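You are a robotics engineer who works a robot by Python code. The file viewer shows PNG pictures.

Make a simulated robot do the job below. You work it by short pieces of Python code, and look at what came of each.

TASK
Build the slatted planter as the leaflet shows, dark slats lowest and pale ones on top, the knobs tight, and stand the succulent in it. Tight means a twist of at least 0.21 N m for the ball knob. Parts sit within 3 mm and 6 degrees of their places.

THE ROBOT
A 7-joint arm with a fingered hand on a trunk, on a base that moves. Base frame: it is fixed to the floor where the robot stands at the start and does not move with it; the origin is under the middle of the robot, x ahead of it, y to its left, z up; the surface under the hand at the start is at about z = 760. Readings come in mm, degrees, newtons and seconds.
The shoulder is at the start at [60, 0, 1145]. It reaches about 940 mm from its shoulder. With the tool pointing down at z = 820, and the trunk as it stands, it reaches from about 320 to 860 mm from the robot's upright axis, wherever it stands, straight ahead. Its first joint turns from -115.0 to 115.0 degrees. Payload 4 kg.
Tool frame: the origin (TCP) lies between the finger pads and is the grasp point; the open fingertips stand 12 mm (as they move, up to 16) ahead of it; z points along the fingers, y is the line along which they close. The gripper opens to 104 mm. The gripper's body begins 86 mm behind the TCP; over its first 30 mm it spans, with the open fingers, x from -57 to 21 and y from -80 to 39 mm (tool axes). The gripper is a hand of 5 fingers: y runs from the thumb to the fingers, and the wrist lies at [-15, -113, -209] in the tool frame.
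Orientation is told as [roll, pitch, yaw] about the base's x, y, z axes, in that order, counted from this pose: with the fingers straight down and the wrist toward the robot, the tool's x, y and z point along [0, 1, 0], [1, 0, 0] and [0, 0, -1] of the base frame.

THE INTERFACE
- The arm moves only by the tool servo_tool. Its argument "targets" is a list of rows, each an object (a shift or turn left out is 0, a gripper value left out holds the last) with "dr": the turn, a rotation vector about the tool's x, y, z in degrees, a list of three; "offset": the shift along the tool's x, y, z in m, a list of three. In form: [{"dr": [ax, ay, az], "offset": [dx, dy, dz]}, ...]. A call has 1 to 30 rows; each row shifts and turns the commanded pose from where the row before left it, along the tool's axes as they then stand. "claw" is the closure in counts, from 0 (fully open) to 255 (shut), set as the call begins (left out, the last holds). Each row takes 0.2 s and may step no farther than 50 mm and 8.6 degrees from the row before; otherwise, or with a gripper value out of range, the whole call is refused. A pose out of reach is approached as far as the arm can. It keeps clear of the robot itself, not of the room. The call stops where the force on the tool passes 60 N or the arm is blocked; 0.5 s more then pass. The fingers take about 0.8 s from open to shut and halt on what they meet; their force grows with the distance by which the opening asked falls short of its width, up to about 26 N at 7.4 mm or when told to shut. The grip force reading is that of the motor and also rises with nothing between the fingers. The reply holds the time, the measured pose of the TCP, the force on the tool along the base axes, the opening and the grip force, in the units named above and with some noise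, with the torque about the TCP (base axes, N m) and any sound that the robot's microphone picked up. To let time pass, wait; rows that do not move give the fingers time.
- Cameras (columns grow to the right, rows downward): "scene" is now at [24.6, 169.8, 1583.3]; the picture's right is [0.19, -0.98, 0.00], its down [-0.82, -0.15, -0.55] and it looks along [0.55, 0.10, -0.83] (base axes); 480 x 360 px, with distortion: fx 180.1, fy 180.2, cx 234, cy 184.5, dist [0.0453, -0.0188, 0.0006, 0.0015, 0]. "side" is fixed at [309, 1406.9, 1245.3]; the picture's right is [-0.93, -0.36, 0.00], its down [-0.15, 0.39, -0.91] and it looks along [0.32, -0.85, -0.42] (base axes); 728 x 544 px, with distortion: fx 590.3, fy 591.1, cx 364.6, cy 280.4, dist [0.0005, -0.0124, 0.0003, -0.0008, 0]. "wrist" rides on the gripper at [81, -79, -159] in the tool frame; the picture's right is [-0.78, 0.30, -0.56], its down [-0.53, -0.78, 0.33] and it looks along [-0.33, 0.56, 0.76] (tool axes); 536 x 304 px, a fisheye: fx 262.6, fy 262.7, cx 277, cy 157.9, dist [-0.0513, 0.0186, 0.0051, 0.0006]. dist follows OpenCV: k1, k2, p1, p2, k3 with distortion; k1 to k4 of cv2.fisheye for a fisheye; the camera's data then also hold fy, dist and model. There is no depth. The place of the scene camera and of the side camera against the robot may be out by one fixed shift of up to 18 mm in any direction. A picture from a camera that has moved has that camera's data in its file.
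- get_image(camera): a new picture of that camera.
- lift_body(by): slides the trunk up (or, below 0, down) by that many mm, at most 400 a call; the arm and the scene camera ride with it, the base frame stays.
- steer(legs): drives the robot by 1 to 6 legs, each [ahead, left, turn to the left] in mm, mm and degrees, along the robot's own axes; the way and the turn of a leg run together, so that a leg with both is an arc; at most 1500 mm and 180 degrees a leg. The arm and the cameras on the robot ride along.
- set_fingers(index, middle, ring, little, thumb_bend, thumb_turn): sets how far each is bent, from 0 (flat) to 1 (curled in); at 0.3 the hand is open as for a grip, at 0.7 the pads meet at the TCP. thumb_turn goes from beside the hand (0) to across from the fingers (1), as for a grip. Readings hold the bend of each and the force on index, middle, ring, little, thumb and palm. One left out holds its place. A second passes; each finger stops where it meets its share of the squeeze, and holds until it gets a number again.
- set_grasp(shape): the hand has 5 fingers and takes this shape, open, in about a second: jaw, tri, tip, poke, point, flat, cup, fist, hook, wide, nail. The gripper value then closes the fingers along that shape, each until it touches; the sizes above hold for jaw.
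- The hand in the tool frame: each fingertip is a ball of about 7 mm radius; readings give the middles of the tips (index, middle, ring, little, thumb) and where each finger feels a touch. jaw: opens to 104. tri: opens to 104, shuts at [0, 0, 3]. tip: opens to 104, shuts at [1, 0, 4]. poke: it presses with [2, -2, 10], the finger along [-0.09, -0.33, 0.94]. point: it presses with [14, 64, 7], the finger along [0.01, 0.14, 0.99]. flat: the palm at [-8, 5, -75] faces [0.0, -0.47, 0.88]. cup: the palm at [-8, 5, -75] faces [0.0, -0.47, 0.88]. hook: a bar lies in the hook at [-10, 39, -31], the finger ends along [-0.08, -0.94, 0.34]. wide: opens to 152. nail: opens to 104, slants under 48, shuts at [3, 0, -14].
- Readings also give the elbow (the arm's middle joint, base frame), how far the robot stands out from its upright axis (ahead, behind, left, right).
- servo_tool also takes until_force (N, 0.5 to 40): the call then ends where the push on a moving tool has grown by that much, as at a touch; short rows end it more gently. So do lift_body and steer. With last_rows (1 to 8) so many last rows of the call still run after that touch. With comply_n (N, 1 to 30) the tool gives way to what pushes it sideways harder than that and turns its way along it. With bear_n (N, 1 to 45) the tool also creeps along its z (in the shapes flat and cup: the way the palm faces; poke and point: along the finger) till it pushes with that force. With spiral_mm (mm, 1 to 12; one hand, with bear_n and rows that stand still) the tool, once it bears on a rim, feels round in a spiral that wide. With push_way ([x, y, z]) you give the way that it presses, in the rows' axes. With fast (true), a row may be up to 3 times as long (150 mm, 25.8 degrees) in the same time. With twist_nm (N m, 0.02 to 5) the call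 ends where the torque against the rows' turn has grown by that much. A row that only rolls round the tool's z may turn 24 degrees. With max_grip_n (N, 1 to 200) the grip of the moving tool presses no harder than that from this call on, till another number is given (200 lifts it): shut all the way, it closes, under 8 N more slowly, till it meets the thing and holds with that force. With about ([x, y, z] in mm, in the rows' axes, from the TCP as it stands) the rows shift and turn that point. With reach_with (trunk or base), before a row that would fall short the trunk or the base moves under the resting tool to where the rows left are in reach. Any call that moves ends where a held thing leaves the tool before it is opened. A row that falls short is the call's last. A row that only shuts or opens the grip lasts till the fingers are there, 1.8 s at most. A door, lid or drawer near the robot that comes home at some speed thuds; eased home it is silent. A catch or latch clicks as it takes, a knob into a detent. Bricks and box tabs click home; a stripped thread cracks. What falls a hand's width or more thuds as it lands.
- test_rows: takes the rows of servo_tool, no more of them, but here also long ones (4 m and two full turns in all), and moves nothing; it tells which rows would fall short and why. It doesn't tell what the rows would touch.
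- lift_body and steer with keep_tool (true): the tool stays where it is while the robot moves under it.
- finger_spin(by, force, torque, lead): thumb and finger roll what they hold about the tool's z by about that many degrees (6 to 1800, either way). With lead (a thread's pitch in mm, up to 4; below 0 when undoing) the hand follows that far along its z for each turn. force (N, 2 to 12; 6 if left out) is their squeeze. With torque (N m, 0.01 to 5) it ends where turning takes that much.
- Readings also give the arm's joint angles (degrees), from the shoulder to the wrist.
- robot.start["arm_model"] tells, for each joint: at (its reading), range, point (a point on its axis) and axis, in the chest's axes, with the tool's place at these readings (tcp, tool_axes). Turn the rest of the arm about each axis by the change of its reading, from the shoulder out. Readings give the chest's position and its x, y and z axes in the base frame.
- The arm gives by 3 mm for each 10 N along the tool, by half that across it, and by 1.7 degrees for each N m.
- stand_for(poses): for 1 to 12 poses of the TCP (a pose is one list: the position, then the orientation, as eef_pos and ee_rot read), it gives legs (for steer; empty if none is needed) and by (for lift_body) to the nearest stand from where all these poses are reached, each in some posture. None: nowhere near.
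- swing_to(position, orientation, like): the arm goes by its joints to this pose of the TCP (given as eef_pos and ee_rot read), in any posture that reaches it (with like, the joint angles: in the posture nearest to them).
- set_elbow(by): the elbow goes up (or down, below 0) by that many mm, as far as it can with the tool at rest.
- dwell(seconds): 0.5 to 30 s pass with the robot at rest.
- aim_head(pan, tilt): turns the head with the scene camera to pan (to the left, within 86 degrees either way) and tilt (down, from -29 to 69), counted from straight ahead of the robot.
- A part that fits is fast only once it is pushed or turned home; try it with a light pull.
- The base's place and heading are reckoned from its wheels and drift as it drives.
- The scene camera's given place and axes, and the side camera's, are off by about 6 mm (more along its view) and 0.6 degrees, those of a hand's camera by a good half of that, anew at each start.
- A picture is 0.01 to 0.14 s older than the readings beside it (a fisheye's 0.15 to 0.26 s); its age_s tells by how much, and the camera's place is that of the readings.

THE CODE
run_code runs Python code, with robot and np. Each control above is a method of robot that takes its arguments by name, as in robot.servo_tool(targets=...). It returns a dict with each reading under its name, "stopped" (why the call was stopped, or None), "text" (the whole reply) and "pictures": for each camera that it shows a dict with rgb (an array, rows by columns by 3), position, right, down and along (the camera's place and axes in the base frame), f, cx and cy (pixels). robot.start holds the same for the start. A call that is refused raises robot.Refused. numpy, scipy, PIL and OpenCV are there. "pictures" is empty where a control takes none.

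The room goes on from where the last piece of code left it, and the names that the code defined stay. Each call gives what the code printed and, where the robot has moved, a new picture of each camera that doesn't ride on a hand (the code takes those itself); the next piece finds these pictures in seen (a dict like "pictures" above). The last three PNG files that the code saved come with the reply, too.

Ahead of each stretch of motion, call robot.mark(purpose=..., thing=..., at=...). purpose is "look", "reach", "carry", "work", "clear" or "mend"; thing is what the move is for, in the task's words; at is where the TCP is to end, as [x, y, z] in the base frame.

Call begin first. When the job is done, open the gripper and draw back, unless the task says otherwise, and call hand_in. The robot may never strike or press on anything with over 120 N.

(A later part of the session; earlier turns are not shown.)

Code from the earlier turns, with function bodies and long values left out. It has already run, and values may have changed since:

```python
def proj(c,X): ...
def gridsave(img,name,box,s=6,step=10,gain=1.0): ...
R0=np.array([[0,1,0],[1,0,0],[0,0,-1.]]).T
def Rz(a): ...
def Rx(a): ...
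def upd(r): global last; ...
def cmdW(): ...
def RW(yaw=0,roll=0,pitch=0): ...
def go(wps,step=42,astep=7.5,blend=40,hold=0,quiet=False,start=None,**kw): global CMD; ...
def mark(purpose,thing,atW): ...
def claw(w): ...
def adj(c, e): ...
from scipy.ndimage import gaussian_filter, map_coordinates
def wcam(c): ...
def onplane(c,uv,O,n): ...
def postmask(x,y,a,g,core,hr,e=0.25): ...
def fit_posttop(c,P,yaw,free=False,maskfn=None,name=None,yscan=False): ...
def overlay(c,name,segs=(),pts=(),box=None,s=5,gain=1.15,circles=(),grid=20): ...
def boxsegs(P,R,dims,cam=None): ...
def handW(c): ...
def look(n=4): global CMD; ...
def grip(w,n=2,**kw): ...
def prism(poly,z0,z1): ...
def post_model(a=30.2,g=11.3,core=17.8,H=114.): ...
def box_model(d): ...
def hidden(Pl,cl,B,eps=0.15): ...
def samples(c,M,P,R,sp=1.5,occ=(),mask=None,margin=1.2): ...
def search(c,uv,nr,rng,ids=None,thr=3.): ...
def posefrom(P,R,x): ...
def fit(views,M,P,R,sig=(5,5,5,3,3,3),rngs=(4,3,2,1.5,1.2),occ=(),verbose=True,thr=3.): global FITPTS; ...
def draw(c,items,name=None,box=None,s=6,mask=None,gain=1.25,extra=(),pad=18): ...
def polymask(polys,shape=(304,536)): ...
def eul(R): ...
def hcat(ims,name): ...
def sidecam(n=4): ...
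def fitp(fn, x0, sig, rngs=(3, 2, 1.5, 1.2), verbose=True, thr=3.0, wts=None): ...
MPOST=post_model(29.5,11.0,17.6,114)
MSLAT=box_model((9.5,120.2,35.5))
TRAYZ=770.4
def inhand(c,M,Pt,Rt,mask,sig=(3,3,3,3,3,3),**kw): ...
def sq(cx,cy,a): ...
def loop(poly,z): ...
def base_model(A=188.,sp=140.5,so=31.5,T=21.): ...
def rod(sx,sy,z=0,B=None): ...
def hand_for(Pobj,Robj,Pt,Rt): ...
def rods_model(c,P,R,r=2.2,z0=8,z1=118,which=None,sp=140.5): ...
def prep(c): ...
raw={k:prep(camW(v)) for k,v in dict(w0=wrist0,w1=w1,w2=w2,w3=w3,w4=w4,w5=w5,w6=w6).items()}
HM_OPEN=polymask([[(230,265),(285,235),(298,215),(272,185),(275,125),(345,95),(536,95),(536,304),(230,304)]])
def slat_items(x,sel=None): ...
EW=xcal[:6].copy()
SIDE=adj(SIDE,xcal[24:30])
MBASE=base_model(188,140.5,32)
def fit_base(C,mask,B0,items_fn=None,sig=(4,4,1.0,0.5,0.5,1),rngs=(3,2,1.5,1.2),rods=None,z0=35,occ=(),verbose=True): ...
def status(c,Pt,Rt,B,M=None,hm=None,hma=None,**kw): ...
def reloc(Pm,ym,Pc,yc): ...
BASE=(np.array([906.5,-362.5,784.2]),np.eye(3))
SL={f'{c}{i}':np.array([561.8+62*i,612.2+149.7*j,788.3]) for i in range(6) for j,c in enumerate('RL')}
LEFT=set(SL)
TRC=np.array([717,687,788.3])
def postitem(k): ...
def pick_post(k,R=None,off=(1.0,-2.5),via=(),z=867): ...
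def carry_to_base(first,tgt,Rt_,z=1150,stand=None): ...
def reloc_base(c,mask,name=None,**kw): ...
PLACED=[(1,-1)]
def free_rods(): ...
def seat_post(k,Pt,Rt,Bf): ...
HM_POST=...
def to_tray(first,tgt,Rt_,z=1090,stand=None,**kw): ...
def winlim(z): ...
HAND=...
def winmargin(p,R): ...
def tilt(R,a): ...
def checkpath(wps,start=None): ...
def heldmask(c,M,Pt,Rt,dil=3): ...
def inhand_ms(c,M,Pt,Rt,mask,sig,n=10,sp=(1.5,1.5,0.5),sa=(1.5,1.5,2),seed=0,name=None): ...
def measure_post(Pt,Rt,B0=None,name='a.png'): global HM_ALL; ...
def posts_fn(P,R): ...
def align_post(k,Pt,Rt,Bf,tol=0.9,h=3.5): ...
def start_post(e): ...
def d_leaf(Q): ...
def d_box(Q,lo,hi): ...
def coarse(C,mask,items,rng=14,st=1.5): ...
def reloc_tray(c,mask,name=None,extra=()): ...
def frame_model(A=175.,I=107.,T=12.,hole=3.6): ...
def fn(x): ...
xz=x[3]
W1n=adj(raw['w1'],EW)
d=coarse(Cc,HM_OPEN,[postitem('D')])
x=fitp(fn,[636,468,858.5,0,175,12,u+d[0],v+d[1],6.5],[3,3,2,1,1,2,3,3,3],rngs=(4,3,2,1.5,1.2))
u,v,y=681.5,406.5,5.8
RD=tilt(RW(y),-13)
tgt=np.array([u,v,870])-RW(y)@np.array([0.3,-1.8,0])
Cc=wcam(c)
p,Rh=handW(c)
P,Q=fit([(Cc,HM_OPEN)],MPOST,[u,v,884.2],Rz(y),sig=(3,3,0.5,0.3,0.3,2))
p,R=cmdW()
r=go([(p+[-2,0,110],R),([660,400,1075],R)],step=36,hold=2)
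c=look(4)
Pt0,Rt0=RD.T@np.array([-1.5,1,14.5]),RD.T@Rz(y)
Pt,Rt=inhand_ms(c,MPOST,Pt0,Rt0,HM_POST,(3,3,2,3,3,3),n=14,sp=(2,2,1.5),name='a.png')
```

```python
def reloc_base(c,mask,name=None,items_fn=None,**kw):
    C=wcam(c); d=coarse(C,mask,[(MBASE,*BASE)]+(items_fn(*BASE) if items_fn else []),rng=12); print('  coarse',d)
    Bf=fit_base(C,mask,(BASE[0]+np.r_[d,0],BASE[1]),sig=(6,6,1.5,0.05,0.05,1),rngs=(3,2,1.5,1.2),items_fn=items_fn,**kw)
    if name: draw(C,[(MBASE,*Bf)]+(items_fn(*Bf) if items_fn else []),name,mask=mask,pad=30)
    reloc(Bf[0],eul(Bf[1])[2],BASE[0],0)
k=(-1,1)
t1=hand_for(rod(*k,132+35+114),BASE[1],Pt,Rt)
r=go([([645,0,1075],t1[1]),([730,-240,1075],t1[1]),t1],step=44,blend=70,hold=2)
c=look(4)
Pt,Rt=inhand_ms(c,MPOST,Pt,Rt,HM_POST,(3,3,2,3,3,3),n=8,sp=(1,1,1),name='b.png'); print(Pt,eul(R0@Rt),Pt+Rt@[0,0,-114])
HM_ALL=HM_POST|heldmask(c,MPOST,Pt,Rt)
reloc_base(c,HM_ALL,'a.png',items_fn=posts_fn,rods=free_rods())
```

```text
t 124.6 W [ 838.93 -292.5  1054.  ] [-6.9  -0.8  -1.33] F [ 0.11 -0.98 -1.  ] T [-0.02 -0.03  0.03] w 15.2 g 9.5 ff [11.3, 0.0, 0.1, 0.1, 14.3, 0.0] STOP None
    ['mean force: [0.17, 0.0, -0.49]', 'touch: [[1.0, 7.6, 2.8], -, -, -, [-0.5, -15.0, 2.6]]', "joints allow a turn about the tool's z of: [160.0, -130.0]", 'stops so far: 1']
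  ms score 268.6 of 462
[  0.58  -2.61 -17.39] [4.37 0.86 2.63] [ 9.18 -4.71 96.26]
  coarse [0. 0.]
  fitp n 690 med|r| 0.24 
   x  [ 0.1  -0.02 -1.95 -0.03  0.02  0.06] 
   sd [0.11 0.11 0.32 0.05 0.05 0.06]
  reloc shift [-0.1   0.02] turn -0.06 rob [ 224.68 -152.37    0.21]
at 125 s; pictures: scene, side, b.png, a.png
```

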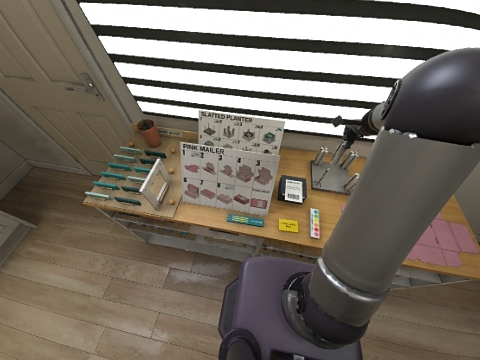

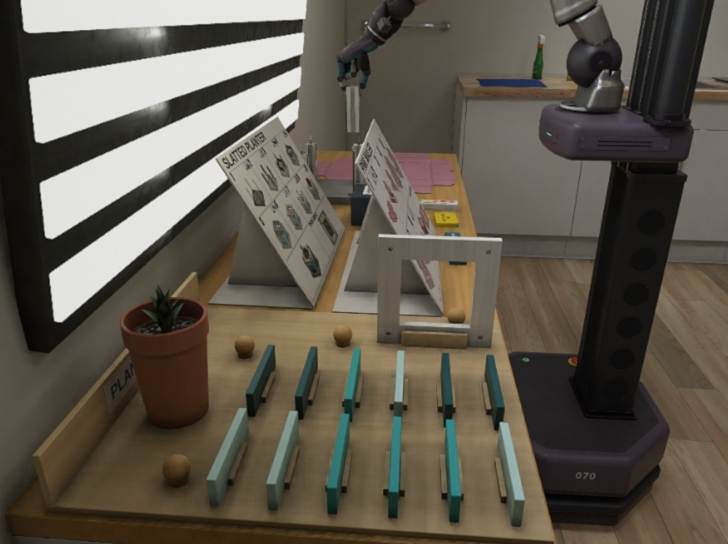

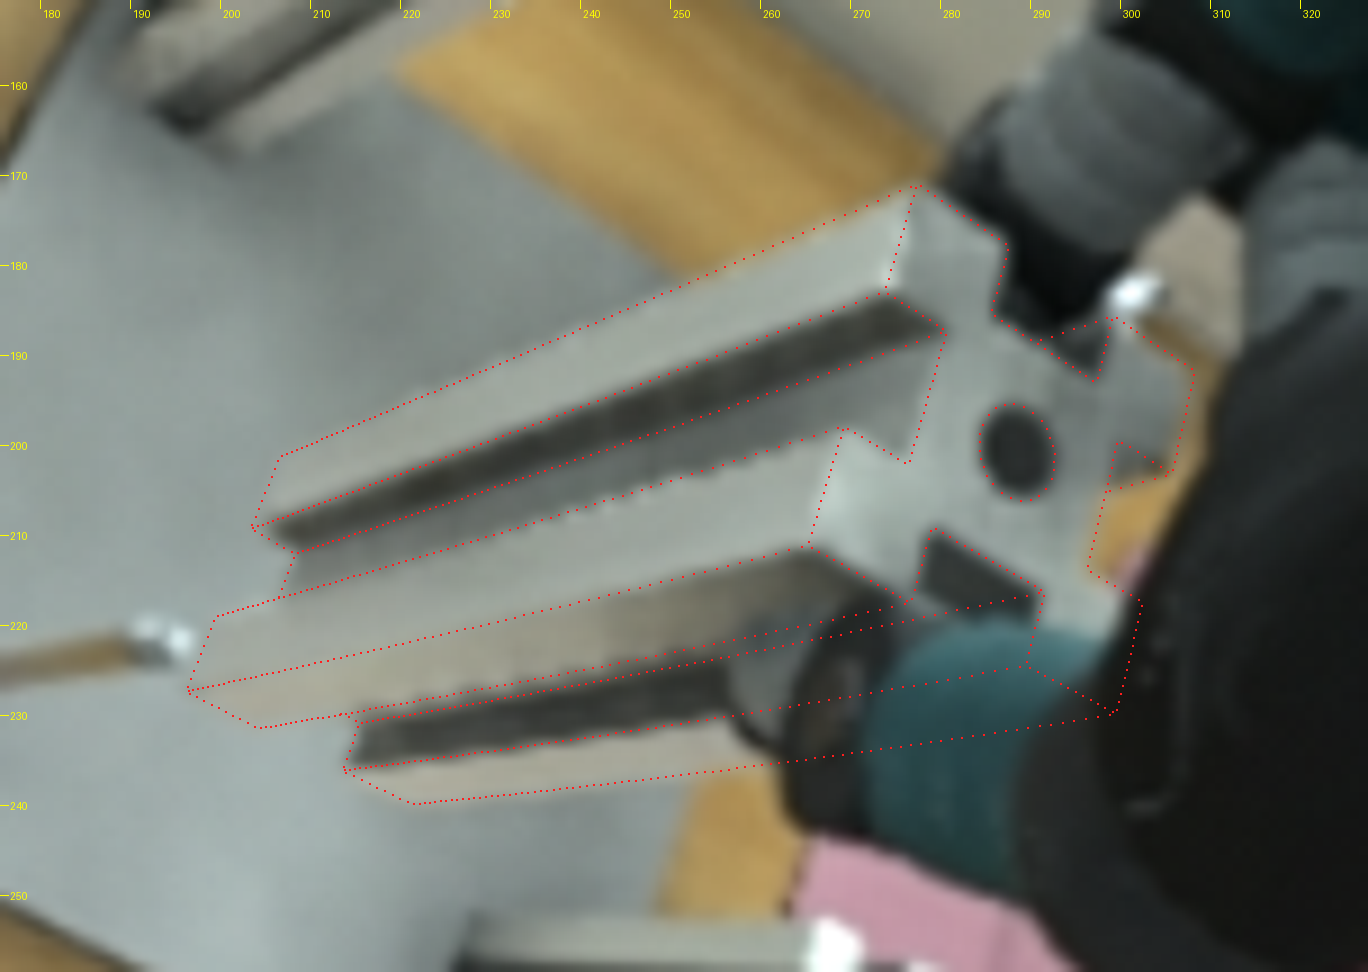

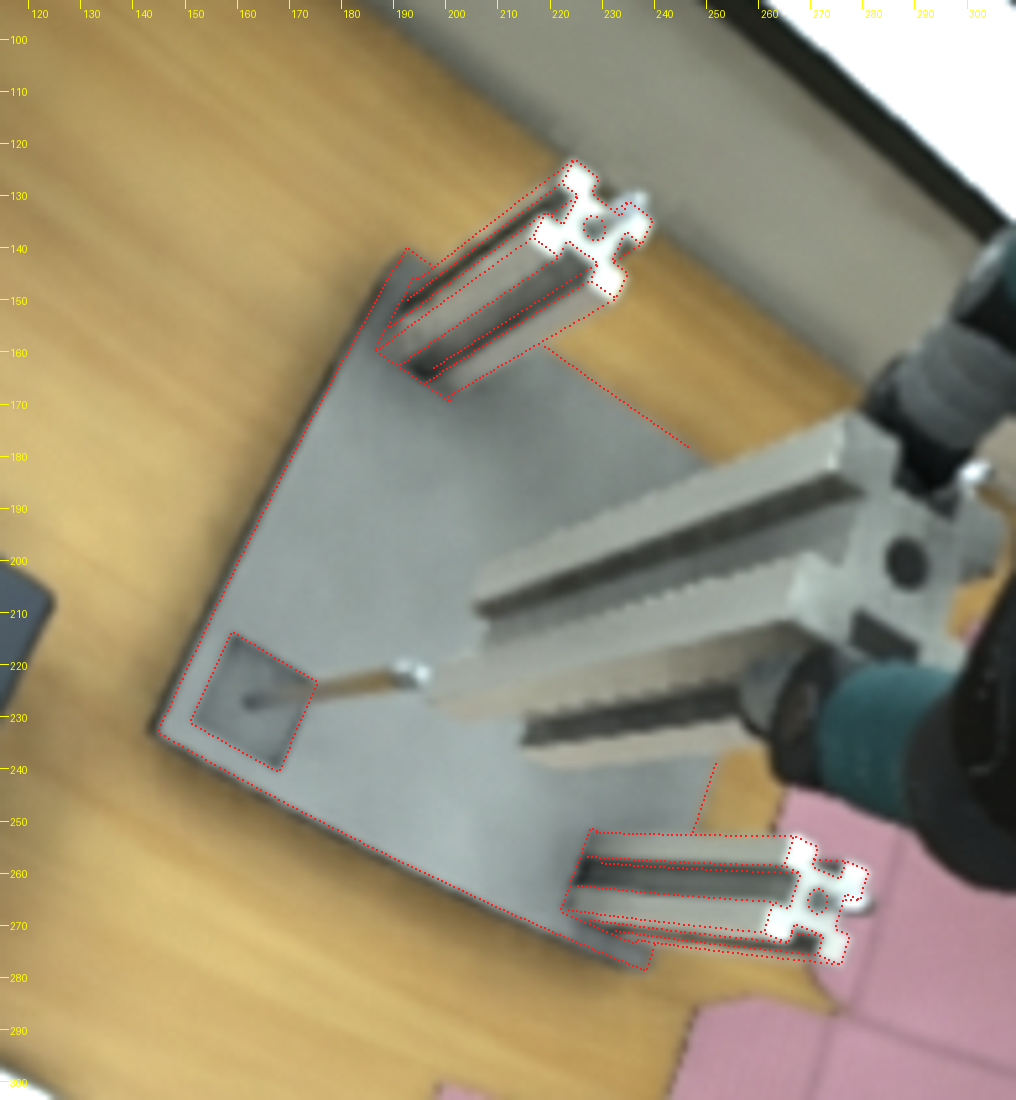

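```python
Bf=(BASE[0]+[0,0,-1.5],BASE[1])
t1=hand_for(rod(*k,132+4+114,Bf),Bf[1],Pt,Rt)
go([t1],step=18,astep=2,hold=2)
Pt,Rt,Bf=measure_post(Pt,Rt,Bf)
p,R=cmdW(); e=(rod(*k,132,Bf)-(p+R@(Pt+Rt@[0,0,-114]))); print('miss',e)
if np.hypot(*e[:2])<2.0:
    r=start_post(e); Pt,Rt,Bf=measure_post(Pt,Rt,Bf)
```

```text
t 125.8 W [ 839.59 -293.56 1015.  ] [-4.3  -1.3  -2.29] F [ 0.14 -0.88 -0.3 ] T [ 0.03 -0.02 -0.02] w 15.2 g 9.7 ff [11.3, 0.1, 0.1, 0.1, 14.2, 0.0] STOP None
    ['mean force: [-0.66, -0.1, -0.61]', 'touch: [[0.4, 7.3, 2.2], -, -, -, [0.1, -14.8, 1.8]]', "joints allow a turn about the tool's z of: [160.0, -140.0]", 'stops so far: 1']
  ms score 265.2 of 460
  fitp n 710 med|r| 0.25 
   x  [-0.01  1.17 -2.36 -0.1  -0.08 -0.23] 
   sd [0.11 0.12 0.27 0.1  0.1  0.06]
inhand [  0.46  -2.51 -17.27] [4.34 0.83 2.7 ] | base [ 906.49 -361.33  780.34] [-0.1  -0.08 -0.23] 
 top [-69.37  68.57 250.73] bottom [-69.2   69.12 136.73] post rot [ 0.27 -0.09  0.5 ]
miss [-1.04  1.13 -4.73]
t 127.7 W [ 837.89 -293.65  993.3 ] [-4.3  -1.3  -2.39] F [ 0.44  0.39 -0.6 ] T [ 0.04 -0.    0.01] w 15.2 g 9.6 ff [11.2, 0.0, 0.0, 0.0, 14.3, 0.1] STOP None
    ['touch: [[1.3, 7.9, 2.4], -, -, -, [-0.3, -14.9, 2.0]]', "joints allow a turn about the tool's z of: [170.0, -160.0]", 'stops so far: 1']
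  ms score 254.8 of 460
  fitp n 728 med|r| 0.23 
   x  [-0.28 -1.54  0.13 -0.01  0.05  0.06] 
   sd [0.11 0.11 0.26 0.1  0.11 0.07]
inhand [  0.44  -2.45 -17.05] [4.27 0.85 2.66] | base [ 906.21 -362.87  780.47] [-0.11 -0.03 -0.17] 
 top [-71.15  70.5  227.91] bottom [-70.68  71.03 113.91] post rot [ 0.26 -0.24  0.33]
at 128 s; pictures: scene, side, a.png
```

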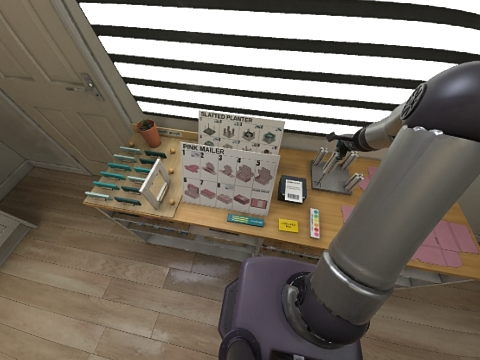

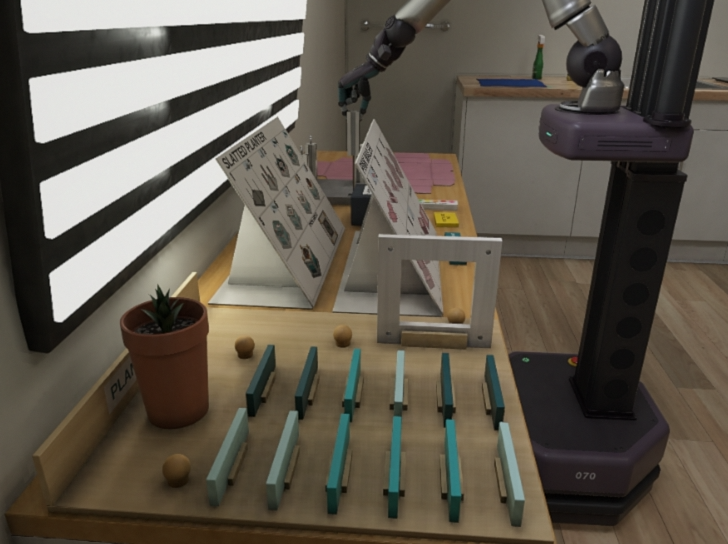

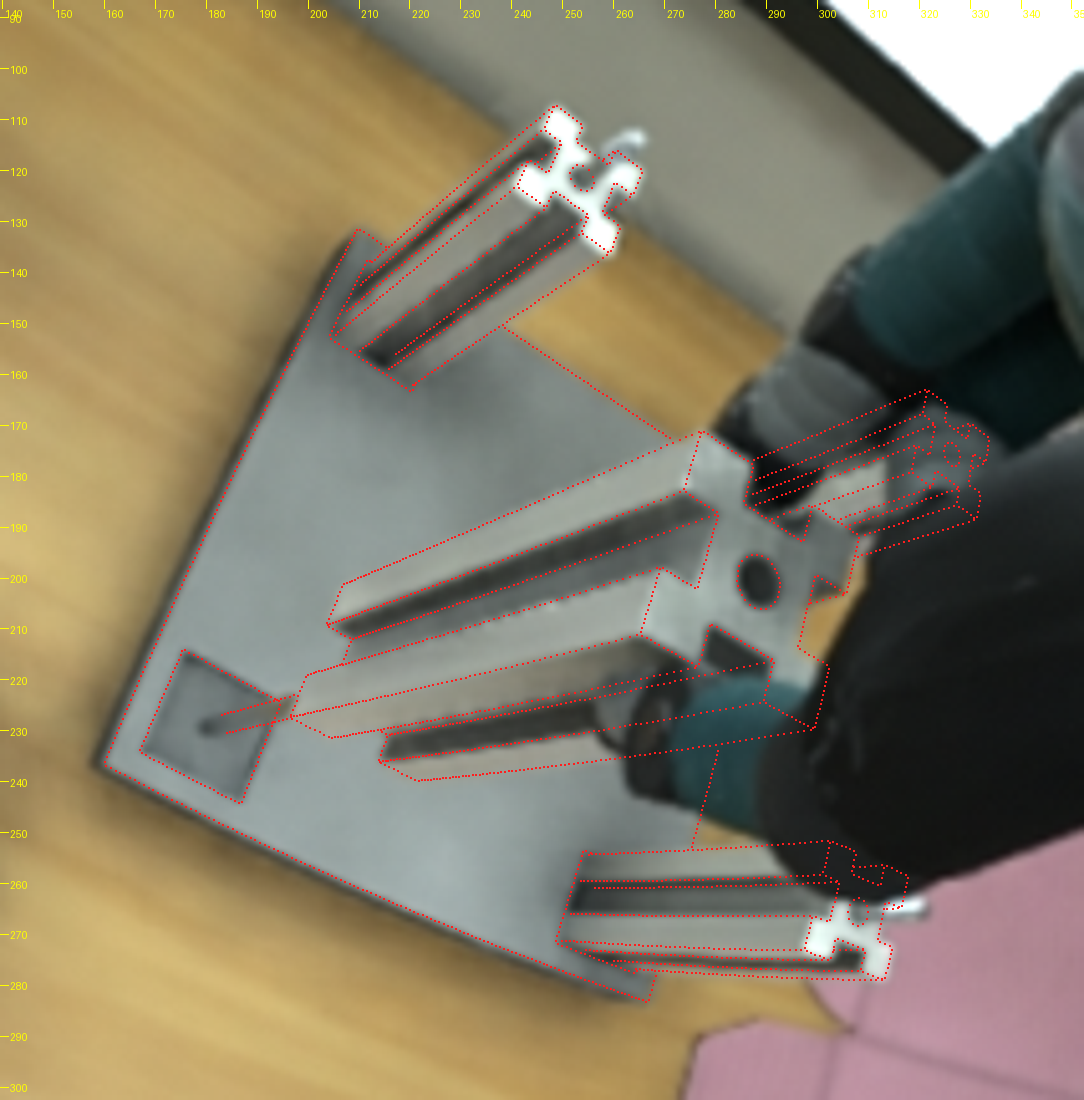

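```python
p,R=cmdW()
r=go([(p+[0.6,-0.4,-124],R)],step=6,until_force=4)
Pt,Rt,Bf=measure_post(Pt,Rt,(Bf[0]+[0,0,1.5],np.eye(3)))
cD=look(5)
```

```text
t 133.3 W [ 838.18 -294.37  877.5 ] [-3.9  -1.2  -2.29] F [1.61 1.8  1.4 ] T [0.09 0.02 0.  ] w 13.7 g 9.6 ff [13.6, 2.5, 0.1, 0.1, 16.8, 0.0] STOP stopped in row 22: the force on the tool changed by as much as was asked; the commanded pose now lies on the row's line, as far along as the tool got
    ['touch: [[0.1, 8.4, 4.3], [-4.0, -0.1, -35.8], -, -, [0.2, -14.6, 2.2]]', "joints allow a turn about the tool's z of: [350.0, -170.0]", 'stops so far: 1', "stopped in row 22: the force on the tool changed by as much as was asked; the commanded pose now lies on the row's line, as far along as the tool got"]
  ms score 277.5 of 459
  fitp n 900 med|r| 0.18 
   x  [-0.03 -0.58  1.46 -0.13  0.1  -0.25] 
   sd [0.08 0.08 0.13 0.08 0.08 0.06]
inhand [  0.92  -3.2  -16.62] [4.13 0.54 1.61] | base [ 906.18 -363.45  783.43] [-0.13  0.1  -0.25] 
 top [-71.43  70.14 111.73] bottom [-70.03  70.49  -2.26] post rot [ 0.18 -0.7  -0.57]
at 133 s; pictures: scene, side, a.png
```

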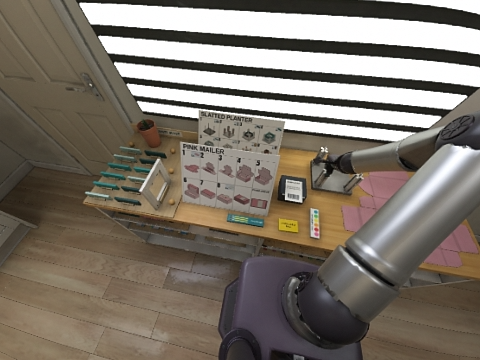

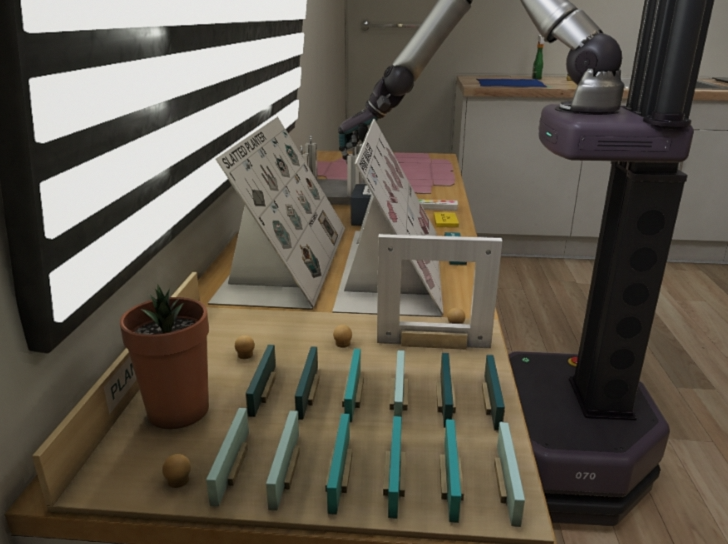

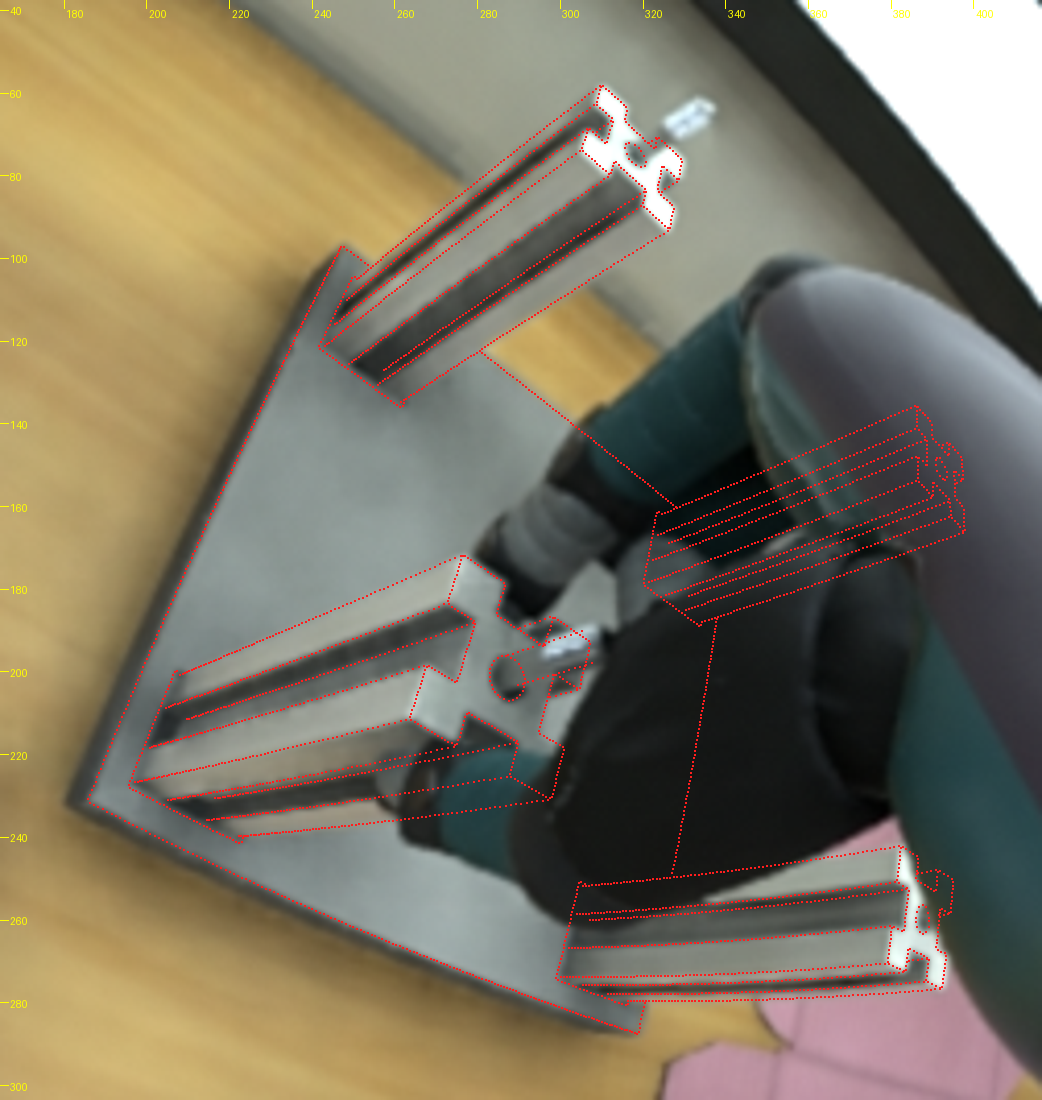

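```python
PLACED.append(k)
mark('clear','corner post',[838,-294,1000])
r=grip(48,2)
p,R=cmdW()
r=go([(p+[0,0,70],R),([880,-400,1040],RW(0))],step=44,blend=30,hold=1)
cB=look(6); CB=prep(wcam(cB))
r=upd(robot.set_grasp(shape='tri'))
def fn(x):
    P,R=posefrom(*BASE,x[:6]); it=[(MBASE,P,R)]
    for i,(sx,sy) in enumerate(PLACED):
        q=x[6+4*i:10+4*i]; it.append((MPOST,P+R@np.array([sx*70.25+q[0],sy*70.25+q[1],111+q[2]]),R@Rz(q[3])))
    return [(CB,HM_OPEN,it)]
d=coarse(CB,HM_OPEN,fn(np.zeros(22))[0][2],rng=8)
x=fitp(fn,np.r_[d,np.zeros(20)],np.r_[3,3,2,0.2,0.2,1,np.tile([1,1,3,3],4)])
print(PLACED); print(x[6:].reshape(4,4))
draw(CB,fn(x)[0][2],'a.png',s=7);
```

```text
t 135.2 W [ 838.22 -294.59  877.6 ] [-4.1  -1.4  -2.19] F [-0.19 -0.26 -0.3 ] T [0.05 0.03 0.01] w 49.1 g 0.0 ff [0.0, 0.6, 0.1, 0.0, 0.0, 0.0] STOP None
    ['mean force: [0.39, -0.11, 0.78]', 'touch: [-, [-4.2, -2.1, -35.1], -, -, -]', "joints allow a turn about the tool's z of: [350.0, -170.0]", 'stops so far: 1']
t 137.2 W [ 880.99 -397.91 1039.8 ] [-0.2   0.2   0.11] F [ 0.52 -1.    0.1 ] T [0.03 0.01 0.01] w 48.5 g 0.1 ff [0.0, 0.0, 0.0, 0.0, 0.1, 0.0] STOP None
    ["joints allow a turn about the tool's z of: [140.0, -80.0]", 'stops so far: 1']
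  fitp n 1004 med|r| 0.18 
   x  [-0.75 -0.51 -0.49 -0.08 -0.06 -0.1  -0.41  0.8  -1.11  0.94 -0.98  0.3  -1.51  0.04  0.97  0.62  0.49  0.82 -0.34 -0.53  1.15  0.26] 
   sd [0.12 0.14 0.42 0.1  0.11 0.1  0.67 0.46 1.2  0.66 0.74 0.27 1.35 0.52 0.29 0.58 1.56 0.6  0.31 0.34 1.9  0.62]
[(1, -1), (1, 1), (-1, -1), (-1, 1)]
[[-0.41  0.8  -1.11  0.94]
 [-0.98  0.3  -1.51  0.04]
 [ 0.97  0.62  0.49  0.82]
 [-0.34 -0.53  1.15  0.26]]
at 138 s; pictures: scene, side, a.png
```

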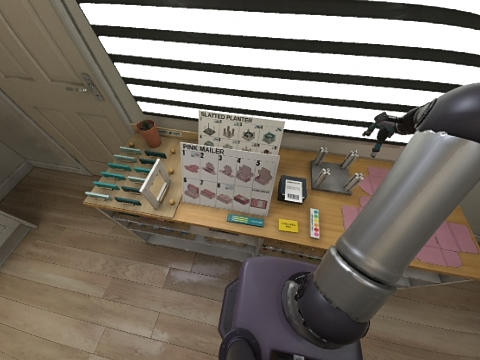

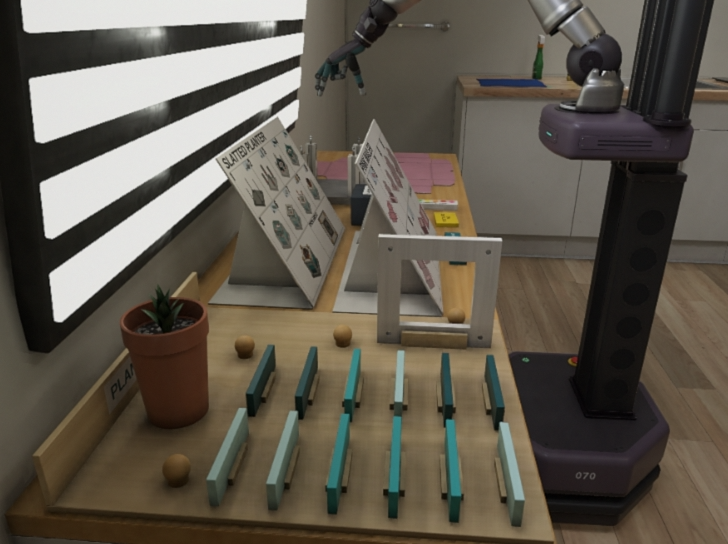

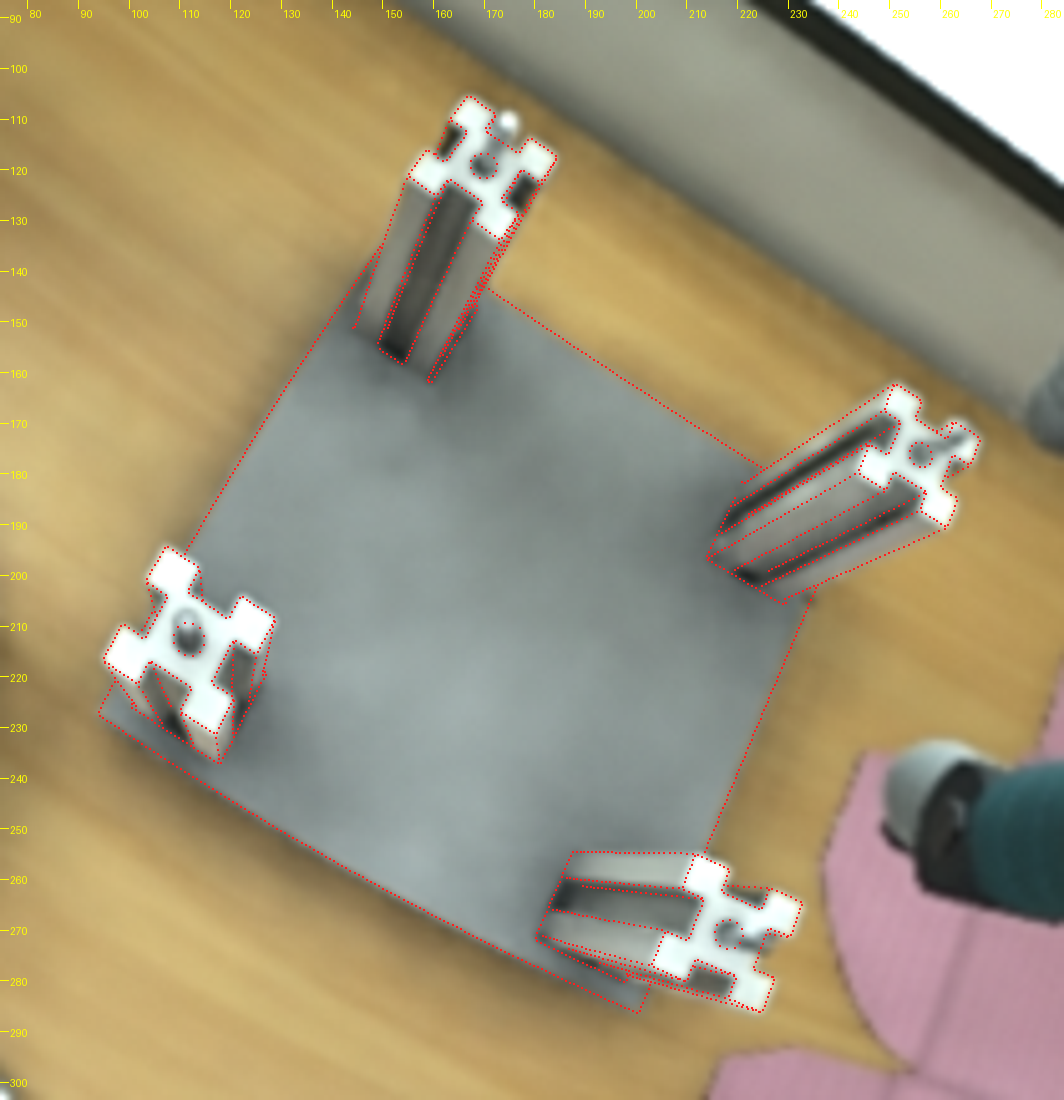

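```python
XOFF=12.
def slat_target(n): return SL[n]+[0,XOFF,17.75-12]
n='R5'; tg=slat_target(n)
mark('reach','dark slat',tg)
r=to_tray([([875,-200,1088],RW(0))],tg,RW(0),claw=claw(30))
print(r['fingertips'])
HM_TRI=polymask([[(270,165),(290,130),(345,96),(362,96),(422,132),(487,198),(536,182),(536,304),(412,304),(382,252),(380,240),(330,266),(310,272),(288,264),(280,258),(254,252),(247,222),(275,218),(292,220),(298,205),(272,195)]])
c=look(4); x=reloc_tray(c,HM_TRI,'a.png')
gridsave(c['rgb'],'b.png',(200,90,420,304),5,20)
```

```text
t 141.7 W [ 871.24  172.08 1090.1 ] [-0.3  -0.3  -0.49] F [0.49 0.89 0.  ] T [0.   0.01 0.01] w 30.7 g 0.1 ff [0.0, 0.1, 0.0, 0.1, 0.1, 0.1] STOP None
    ["joints allow a turn about the tool's z of: [70.0, -110.0]", 'stops so far: 1']
leg [  1.1 452.4  -0.2] rob [226.49 303.32   0.51]
t 144.4 W [ 870.14  629.52 1090.4 ] [-0.2  -0.3  -0.09] F [0.05 0.51 1.5 ] T [-0.03  0.02  0.  ] w 30.7 g 0.0 ff [0.1, 0.0, 0.1, 0.1, 0.1, 0.1] STOP None
    ['stops so far: 1']
[[8.3, 22.4, 4.6], [-8.7, 21.9, 4.3], [-25.3, -6.9, -54.8], [-36.1, -8.1, -62.3], [0.2, -23.4, 2.4]]
  coarse [-0.5  8.5]
  fitp n 862 med|r| 0.18 
   x  [-0.62  7.76  0.3   0.28] 
   sd [0.05 0.22 0.04 0.33]
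  reloc shift [ 0.62 -7.76] turn -0.3 rob [225.05 298.16   0.2 ]
at 144 s; pictures: scene, side, a.png, b.png
```

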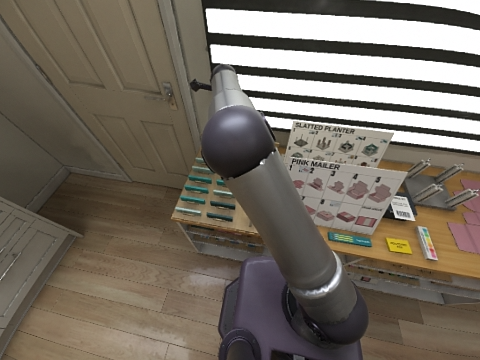

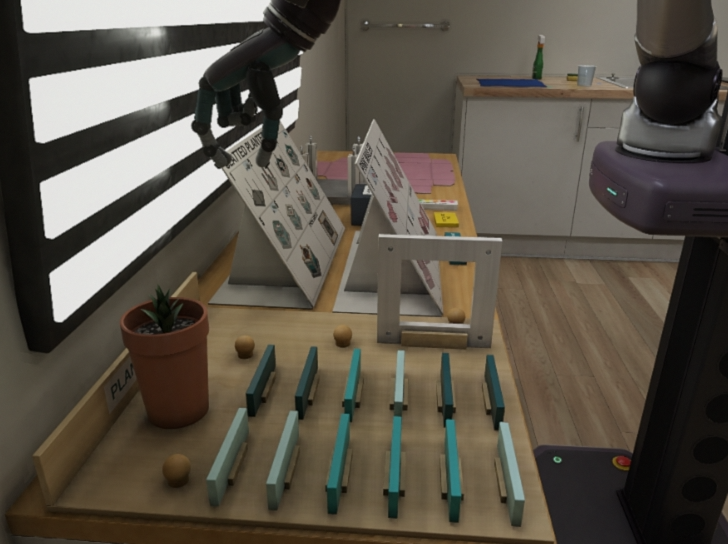

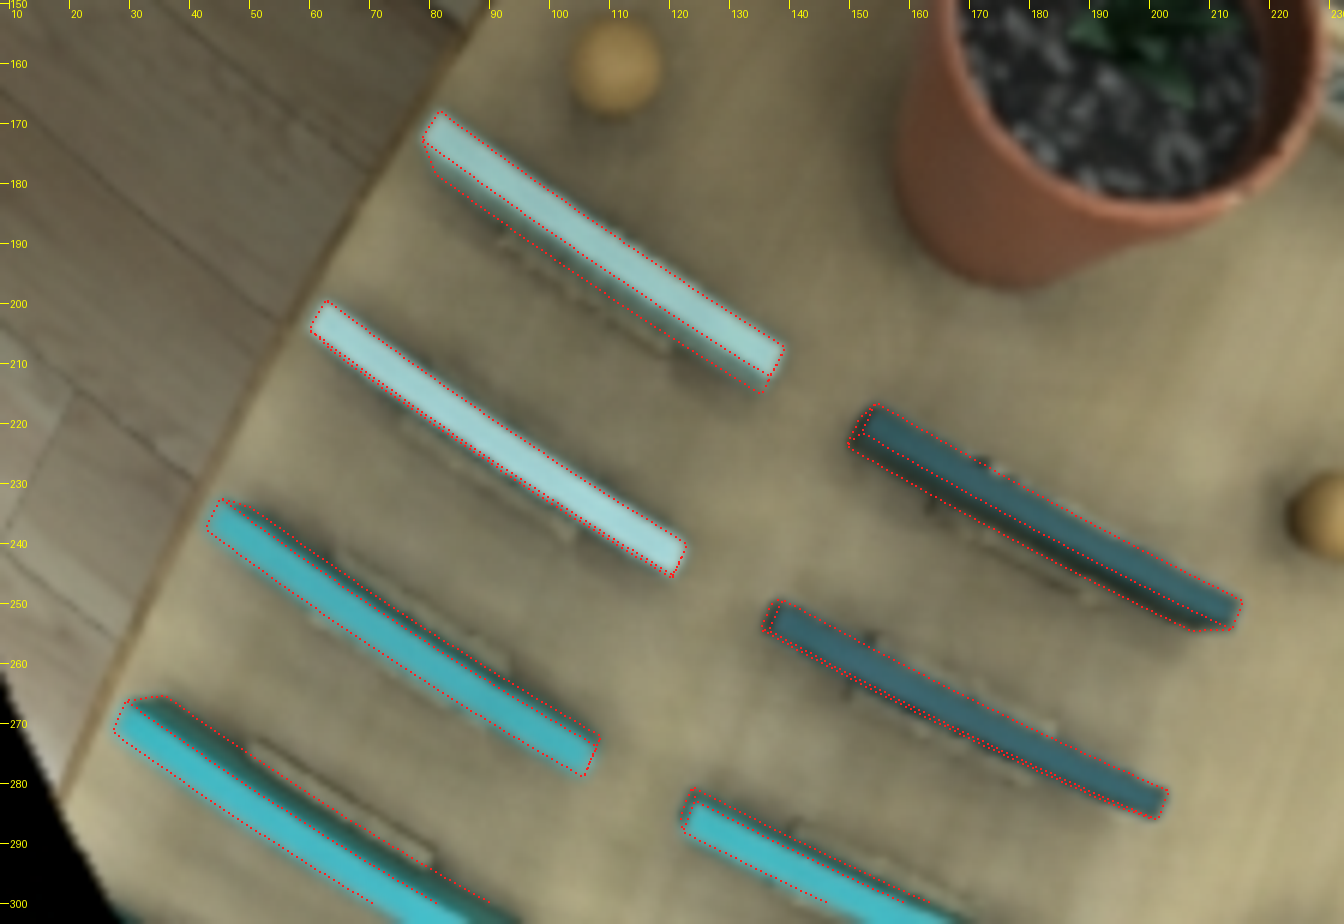

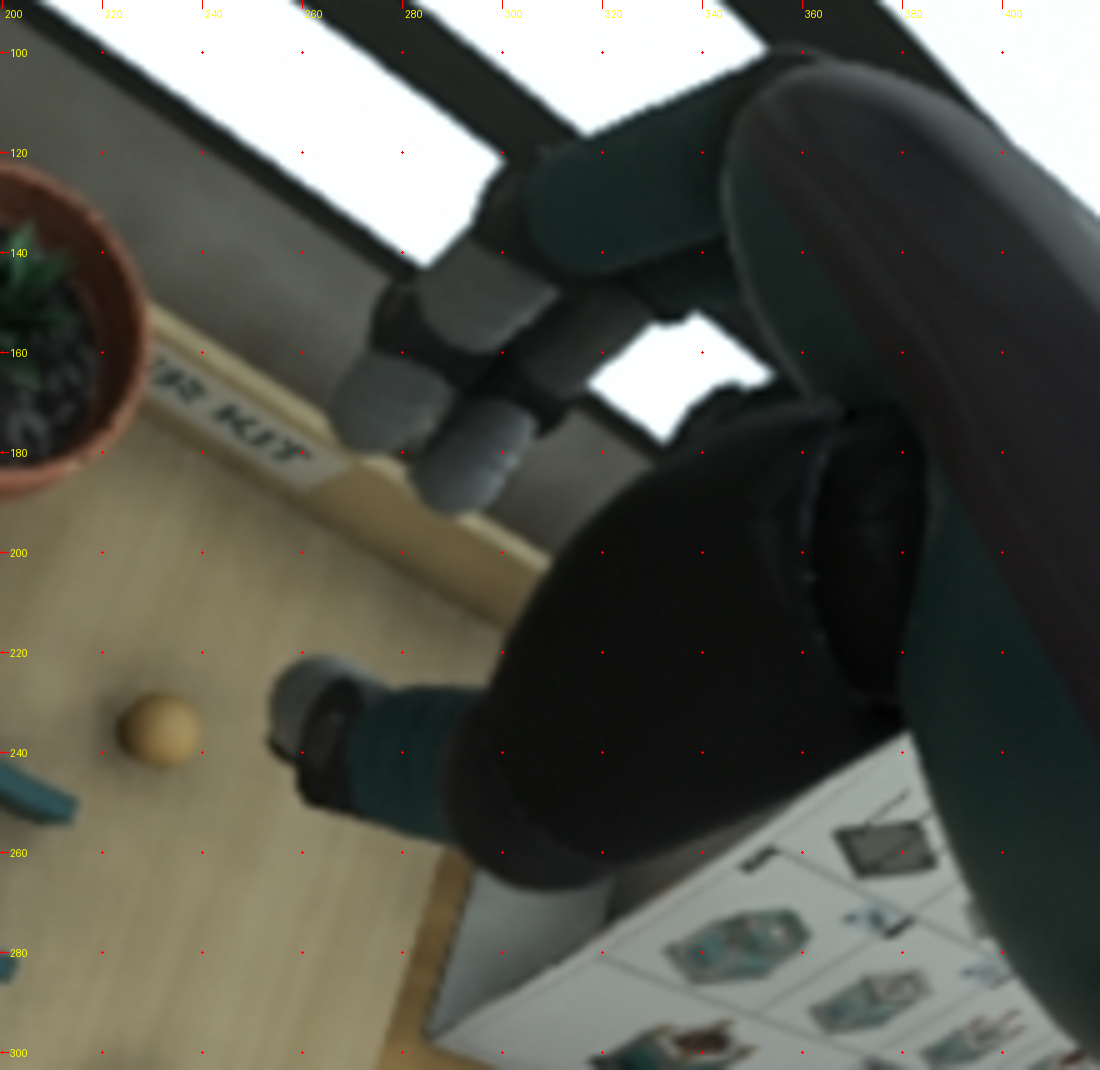

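```python
def circ(r,z,n=32,a0=0,a1=360):
    t=np.radians(np.linspace(a0,a1,n+1)); return [([r*np.cos(t[i]),r*np.sin(t[i]),z],[r*np.cos(t[i+1]),r*np.sin(t[i+1]),z]) for i in range(n)]
def pot_model(c,P,R,H,ro,ri,hr,r1,r0):
    cl=R.T@(c['position']-P); az=np.degrees(np.arctan2(cl[1],cl[0])); d=np.hypot(*cl[:2])
    S=circ(ro,H)+circ(ri,H)+circ(ro,H-hr,12,az-65,az+65)+circ(r0,0,12,az-65,az+65)
    k=(r1-r0)/(H-hr); ra=r0+k*cl[2]; h=np.degrees(np.arccos(np.clip(ra/d,-1,1)))
    for s in(-1,1):
        a=np.radians(az+s*h); e=np.array([np.cos(a),np.sin(a)]); S.append(([*(e*(r0+k*5)),5],[*(e*(r0+k*(H-hr-30))),H-hr-30]))
    return dict(S=np.array(S,float),B=np.zeros((0,2,3)))
Cc=prep(wcam(c))
W2n=adj(raw['w2'],EW)
def fn(x):
    P=np.r_[x[:2],TRAYZ]
    return [(cc,m,[(pot_model(cc,P,np.eye(3),*x[2:8]),P,np.eye(3))]) for cc,m in((SIDE,None),(W1n,HM_OPEN),(Cc,HM_TRI),(W2n,HM_OPEN))]
x=fitp(fn,[965,668,140,50,45,22,46,35],[5,5,5,3,3,4,3,3],rngs=(5,4,3,2,1.5))
V=fn(x); hcat([draw(V[0][0],V[0][2],s=5),draw(V[1][0],V[1][2],s=7)],'a.png'); POTX=x.copy()
dn=sidecam(4); p,R=handW(c)
overlay(dn,'b.png',[],[],(170,20,330,180),6,gain=1.5,circles=[(p+R@h[:3],h[3]) for h in HAND[:13]]);
```

```text
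fitp n 589 med|r| 0.22 
   x  [968.83 666.56 137.82  45.86  45.86  27.31  46.3   37.9 ] 
   sd [0.09 0.09 0.1  0.1  0.1  0.43 0.27 0.16]
at 144 s; pictures: a.png, b.png
```

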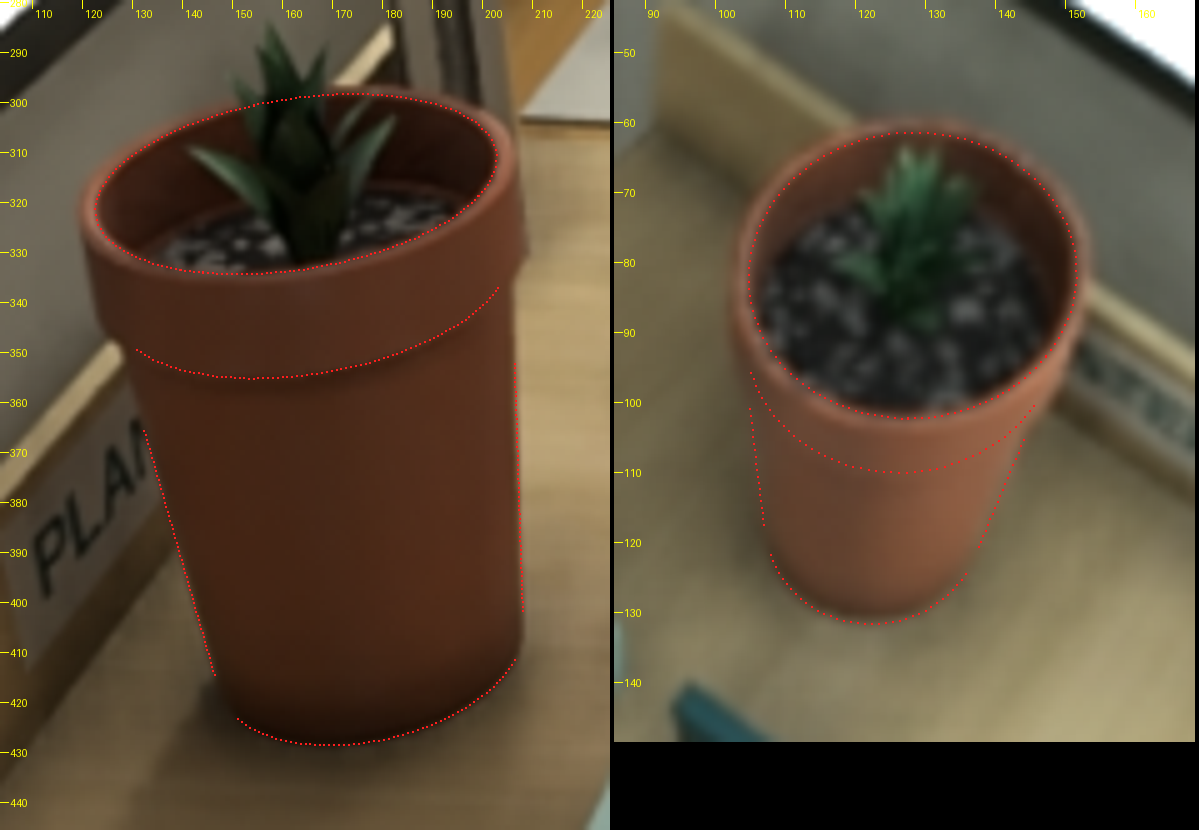

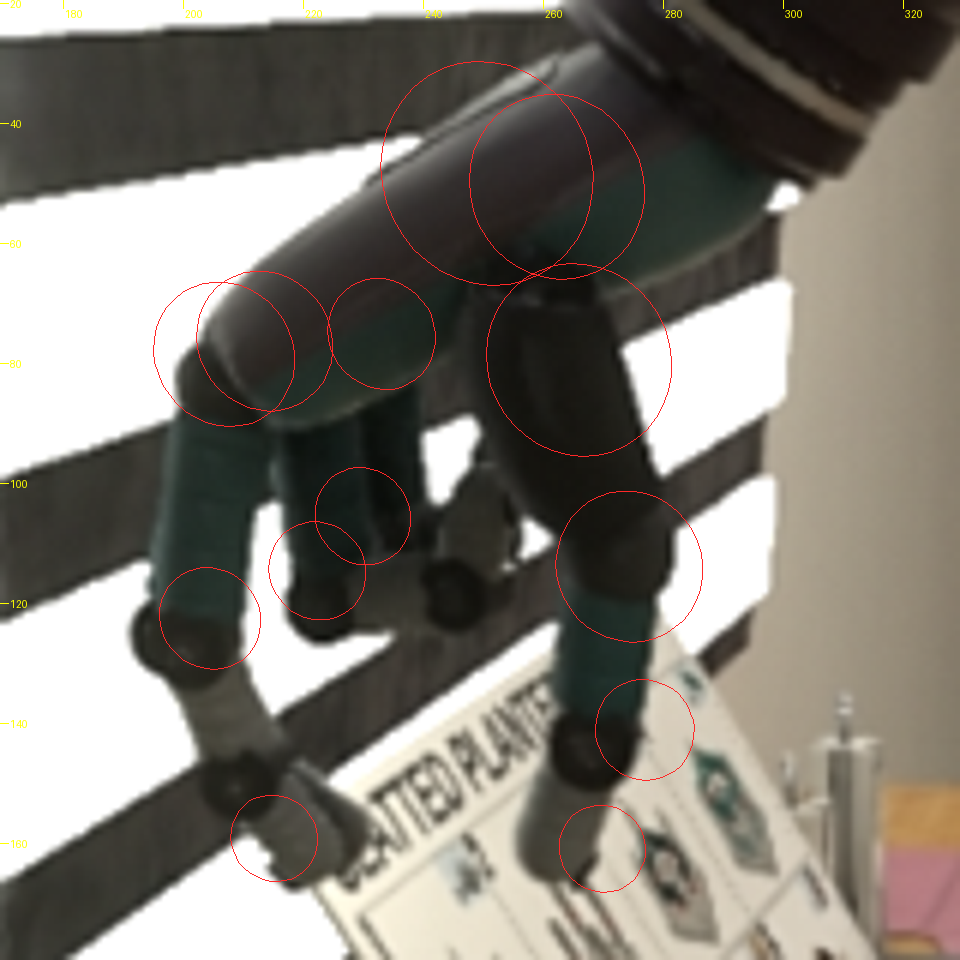

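```python
YOFF=-0.5
def down_to_slat(n,back=0):
    tg=slat_target(n)-[0,0,0]; tg[0]-=YOFF; R=RW(0)
    r=go([(tg+[-back,0,110],R),(tg+[0,0,32],R),(tg,R)],step=40,blend=18,hold=2)
    c=look(4); C=wcam(c); p,Rh=handW(c)
    d=coarse(C,HM_TRI,[(MSLAT,SL[n],np.eye(3))],rng=4,st=0.5)
    P,Q=fit([(C,HM_TRI)],MSLAT,SL[n]+np.r_[d,0],np.eye(3),sig=(3,3,0.7,0.3,0.5,1)); print('slat',P,eul(Q),'in tool',Rh.T@(P-p))
    draw(C,[(MSLAT,P,Q)],'a.png',mask=HM_TRI,pad=30)
    return Rh.T@(P-p),Rh.T@Q
Pt,Rt=down_to_slat(n,back=22)
```

```text
t 146.8 W [872.47 623.45 793.1 ] [ 0.2 -0.1  0.1] F [-0.26  0.19 -0.4 ] T [ 0.02 -0.02  0.03] w 30.7 g 0.0 ff [0.1, 0.0, 0.0, 0.0, 0.0, 0.0] STOP None
    ['mean force: [-0.16, -0.16, 0.05]', "joints allow a turn about the tool's z of: [70.0, -110.0]", 'stops so far: 1']
  fit n 121 med|r| 0.14 dx [ 0.41 -0.5  -0.23 -0.03 -0.51  0.15] sd [0.45 0.16 0.65 0.25 0.28 0.44]
slat [872.71 608.2  788.07] [-0.03 -0.51  0.15] in tool [-15.23  -0.15   5.33]
at 147 s; pictures: scene, side, a.png
```

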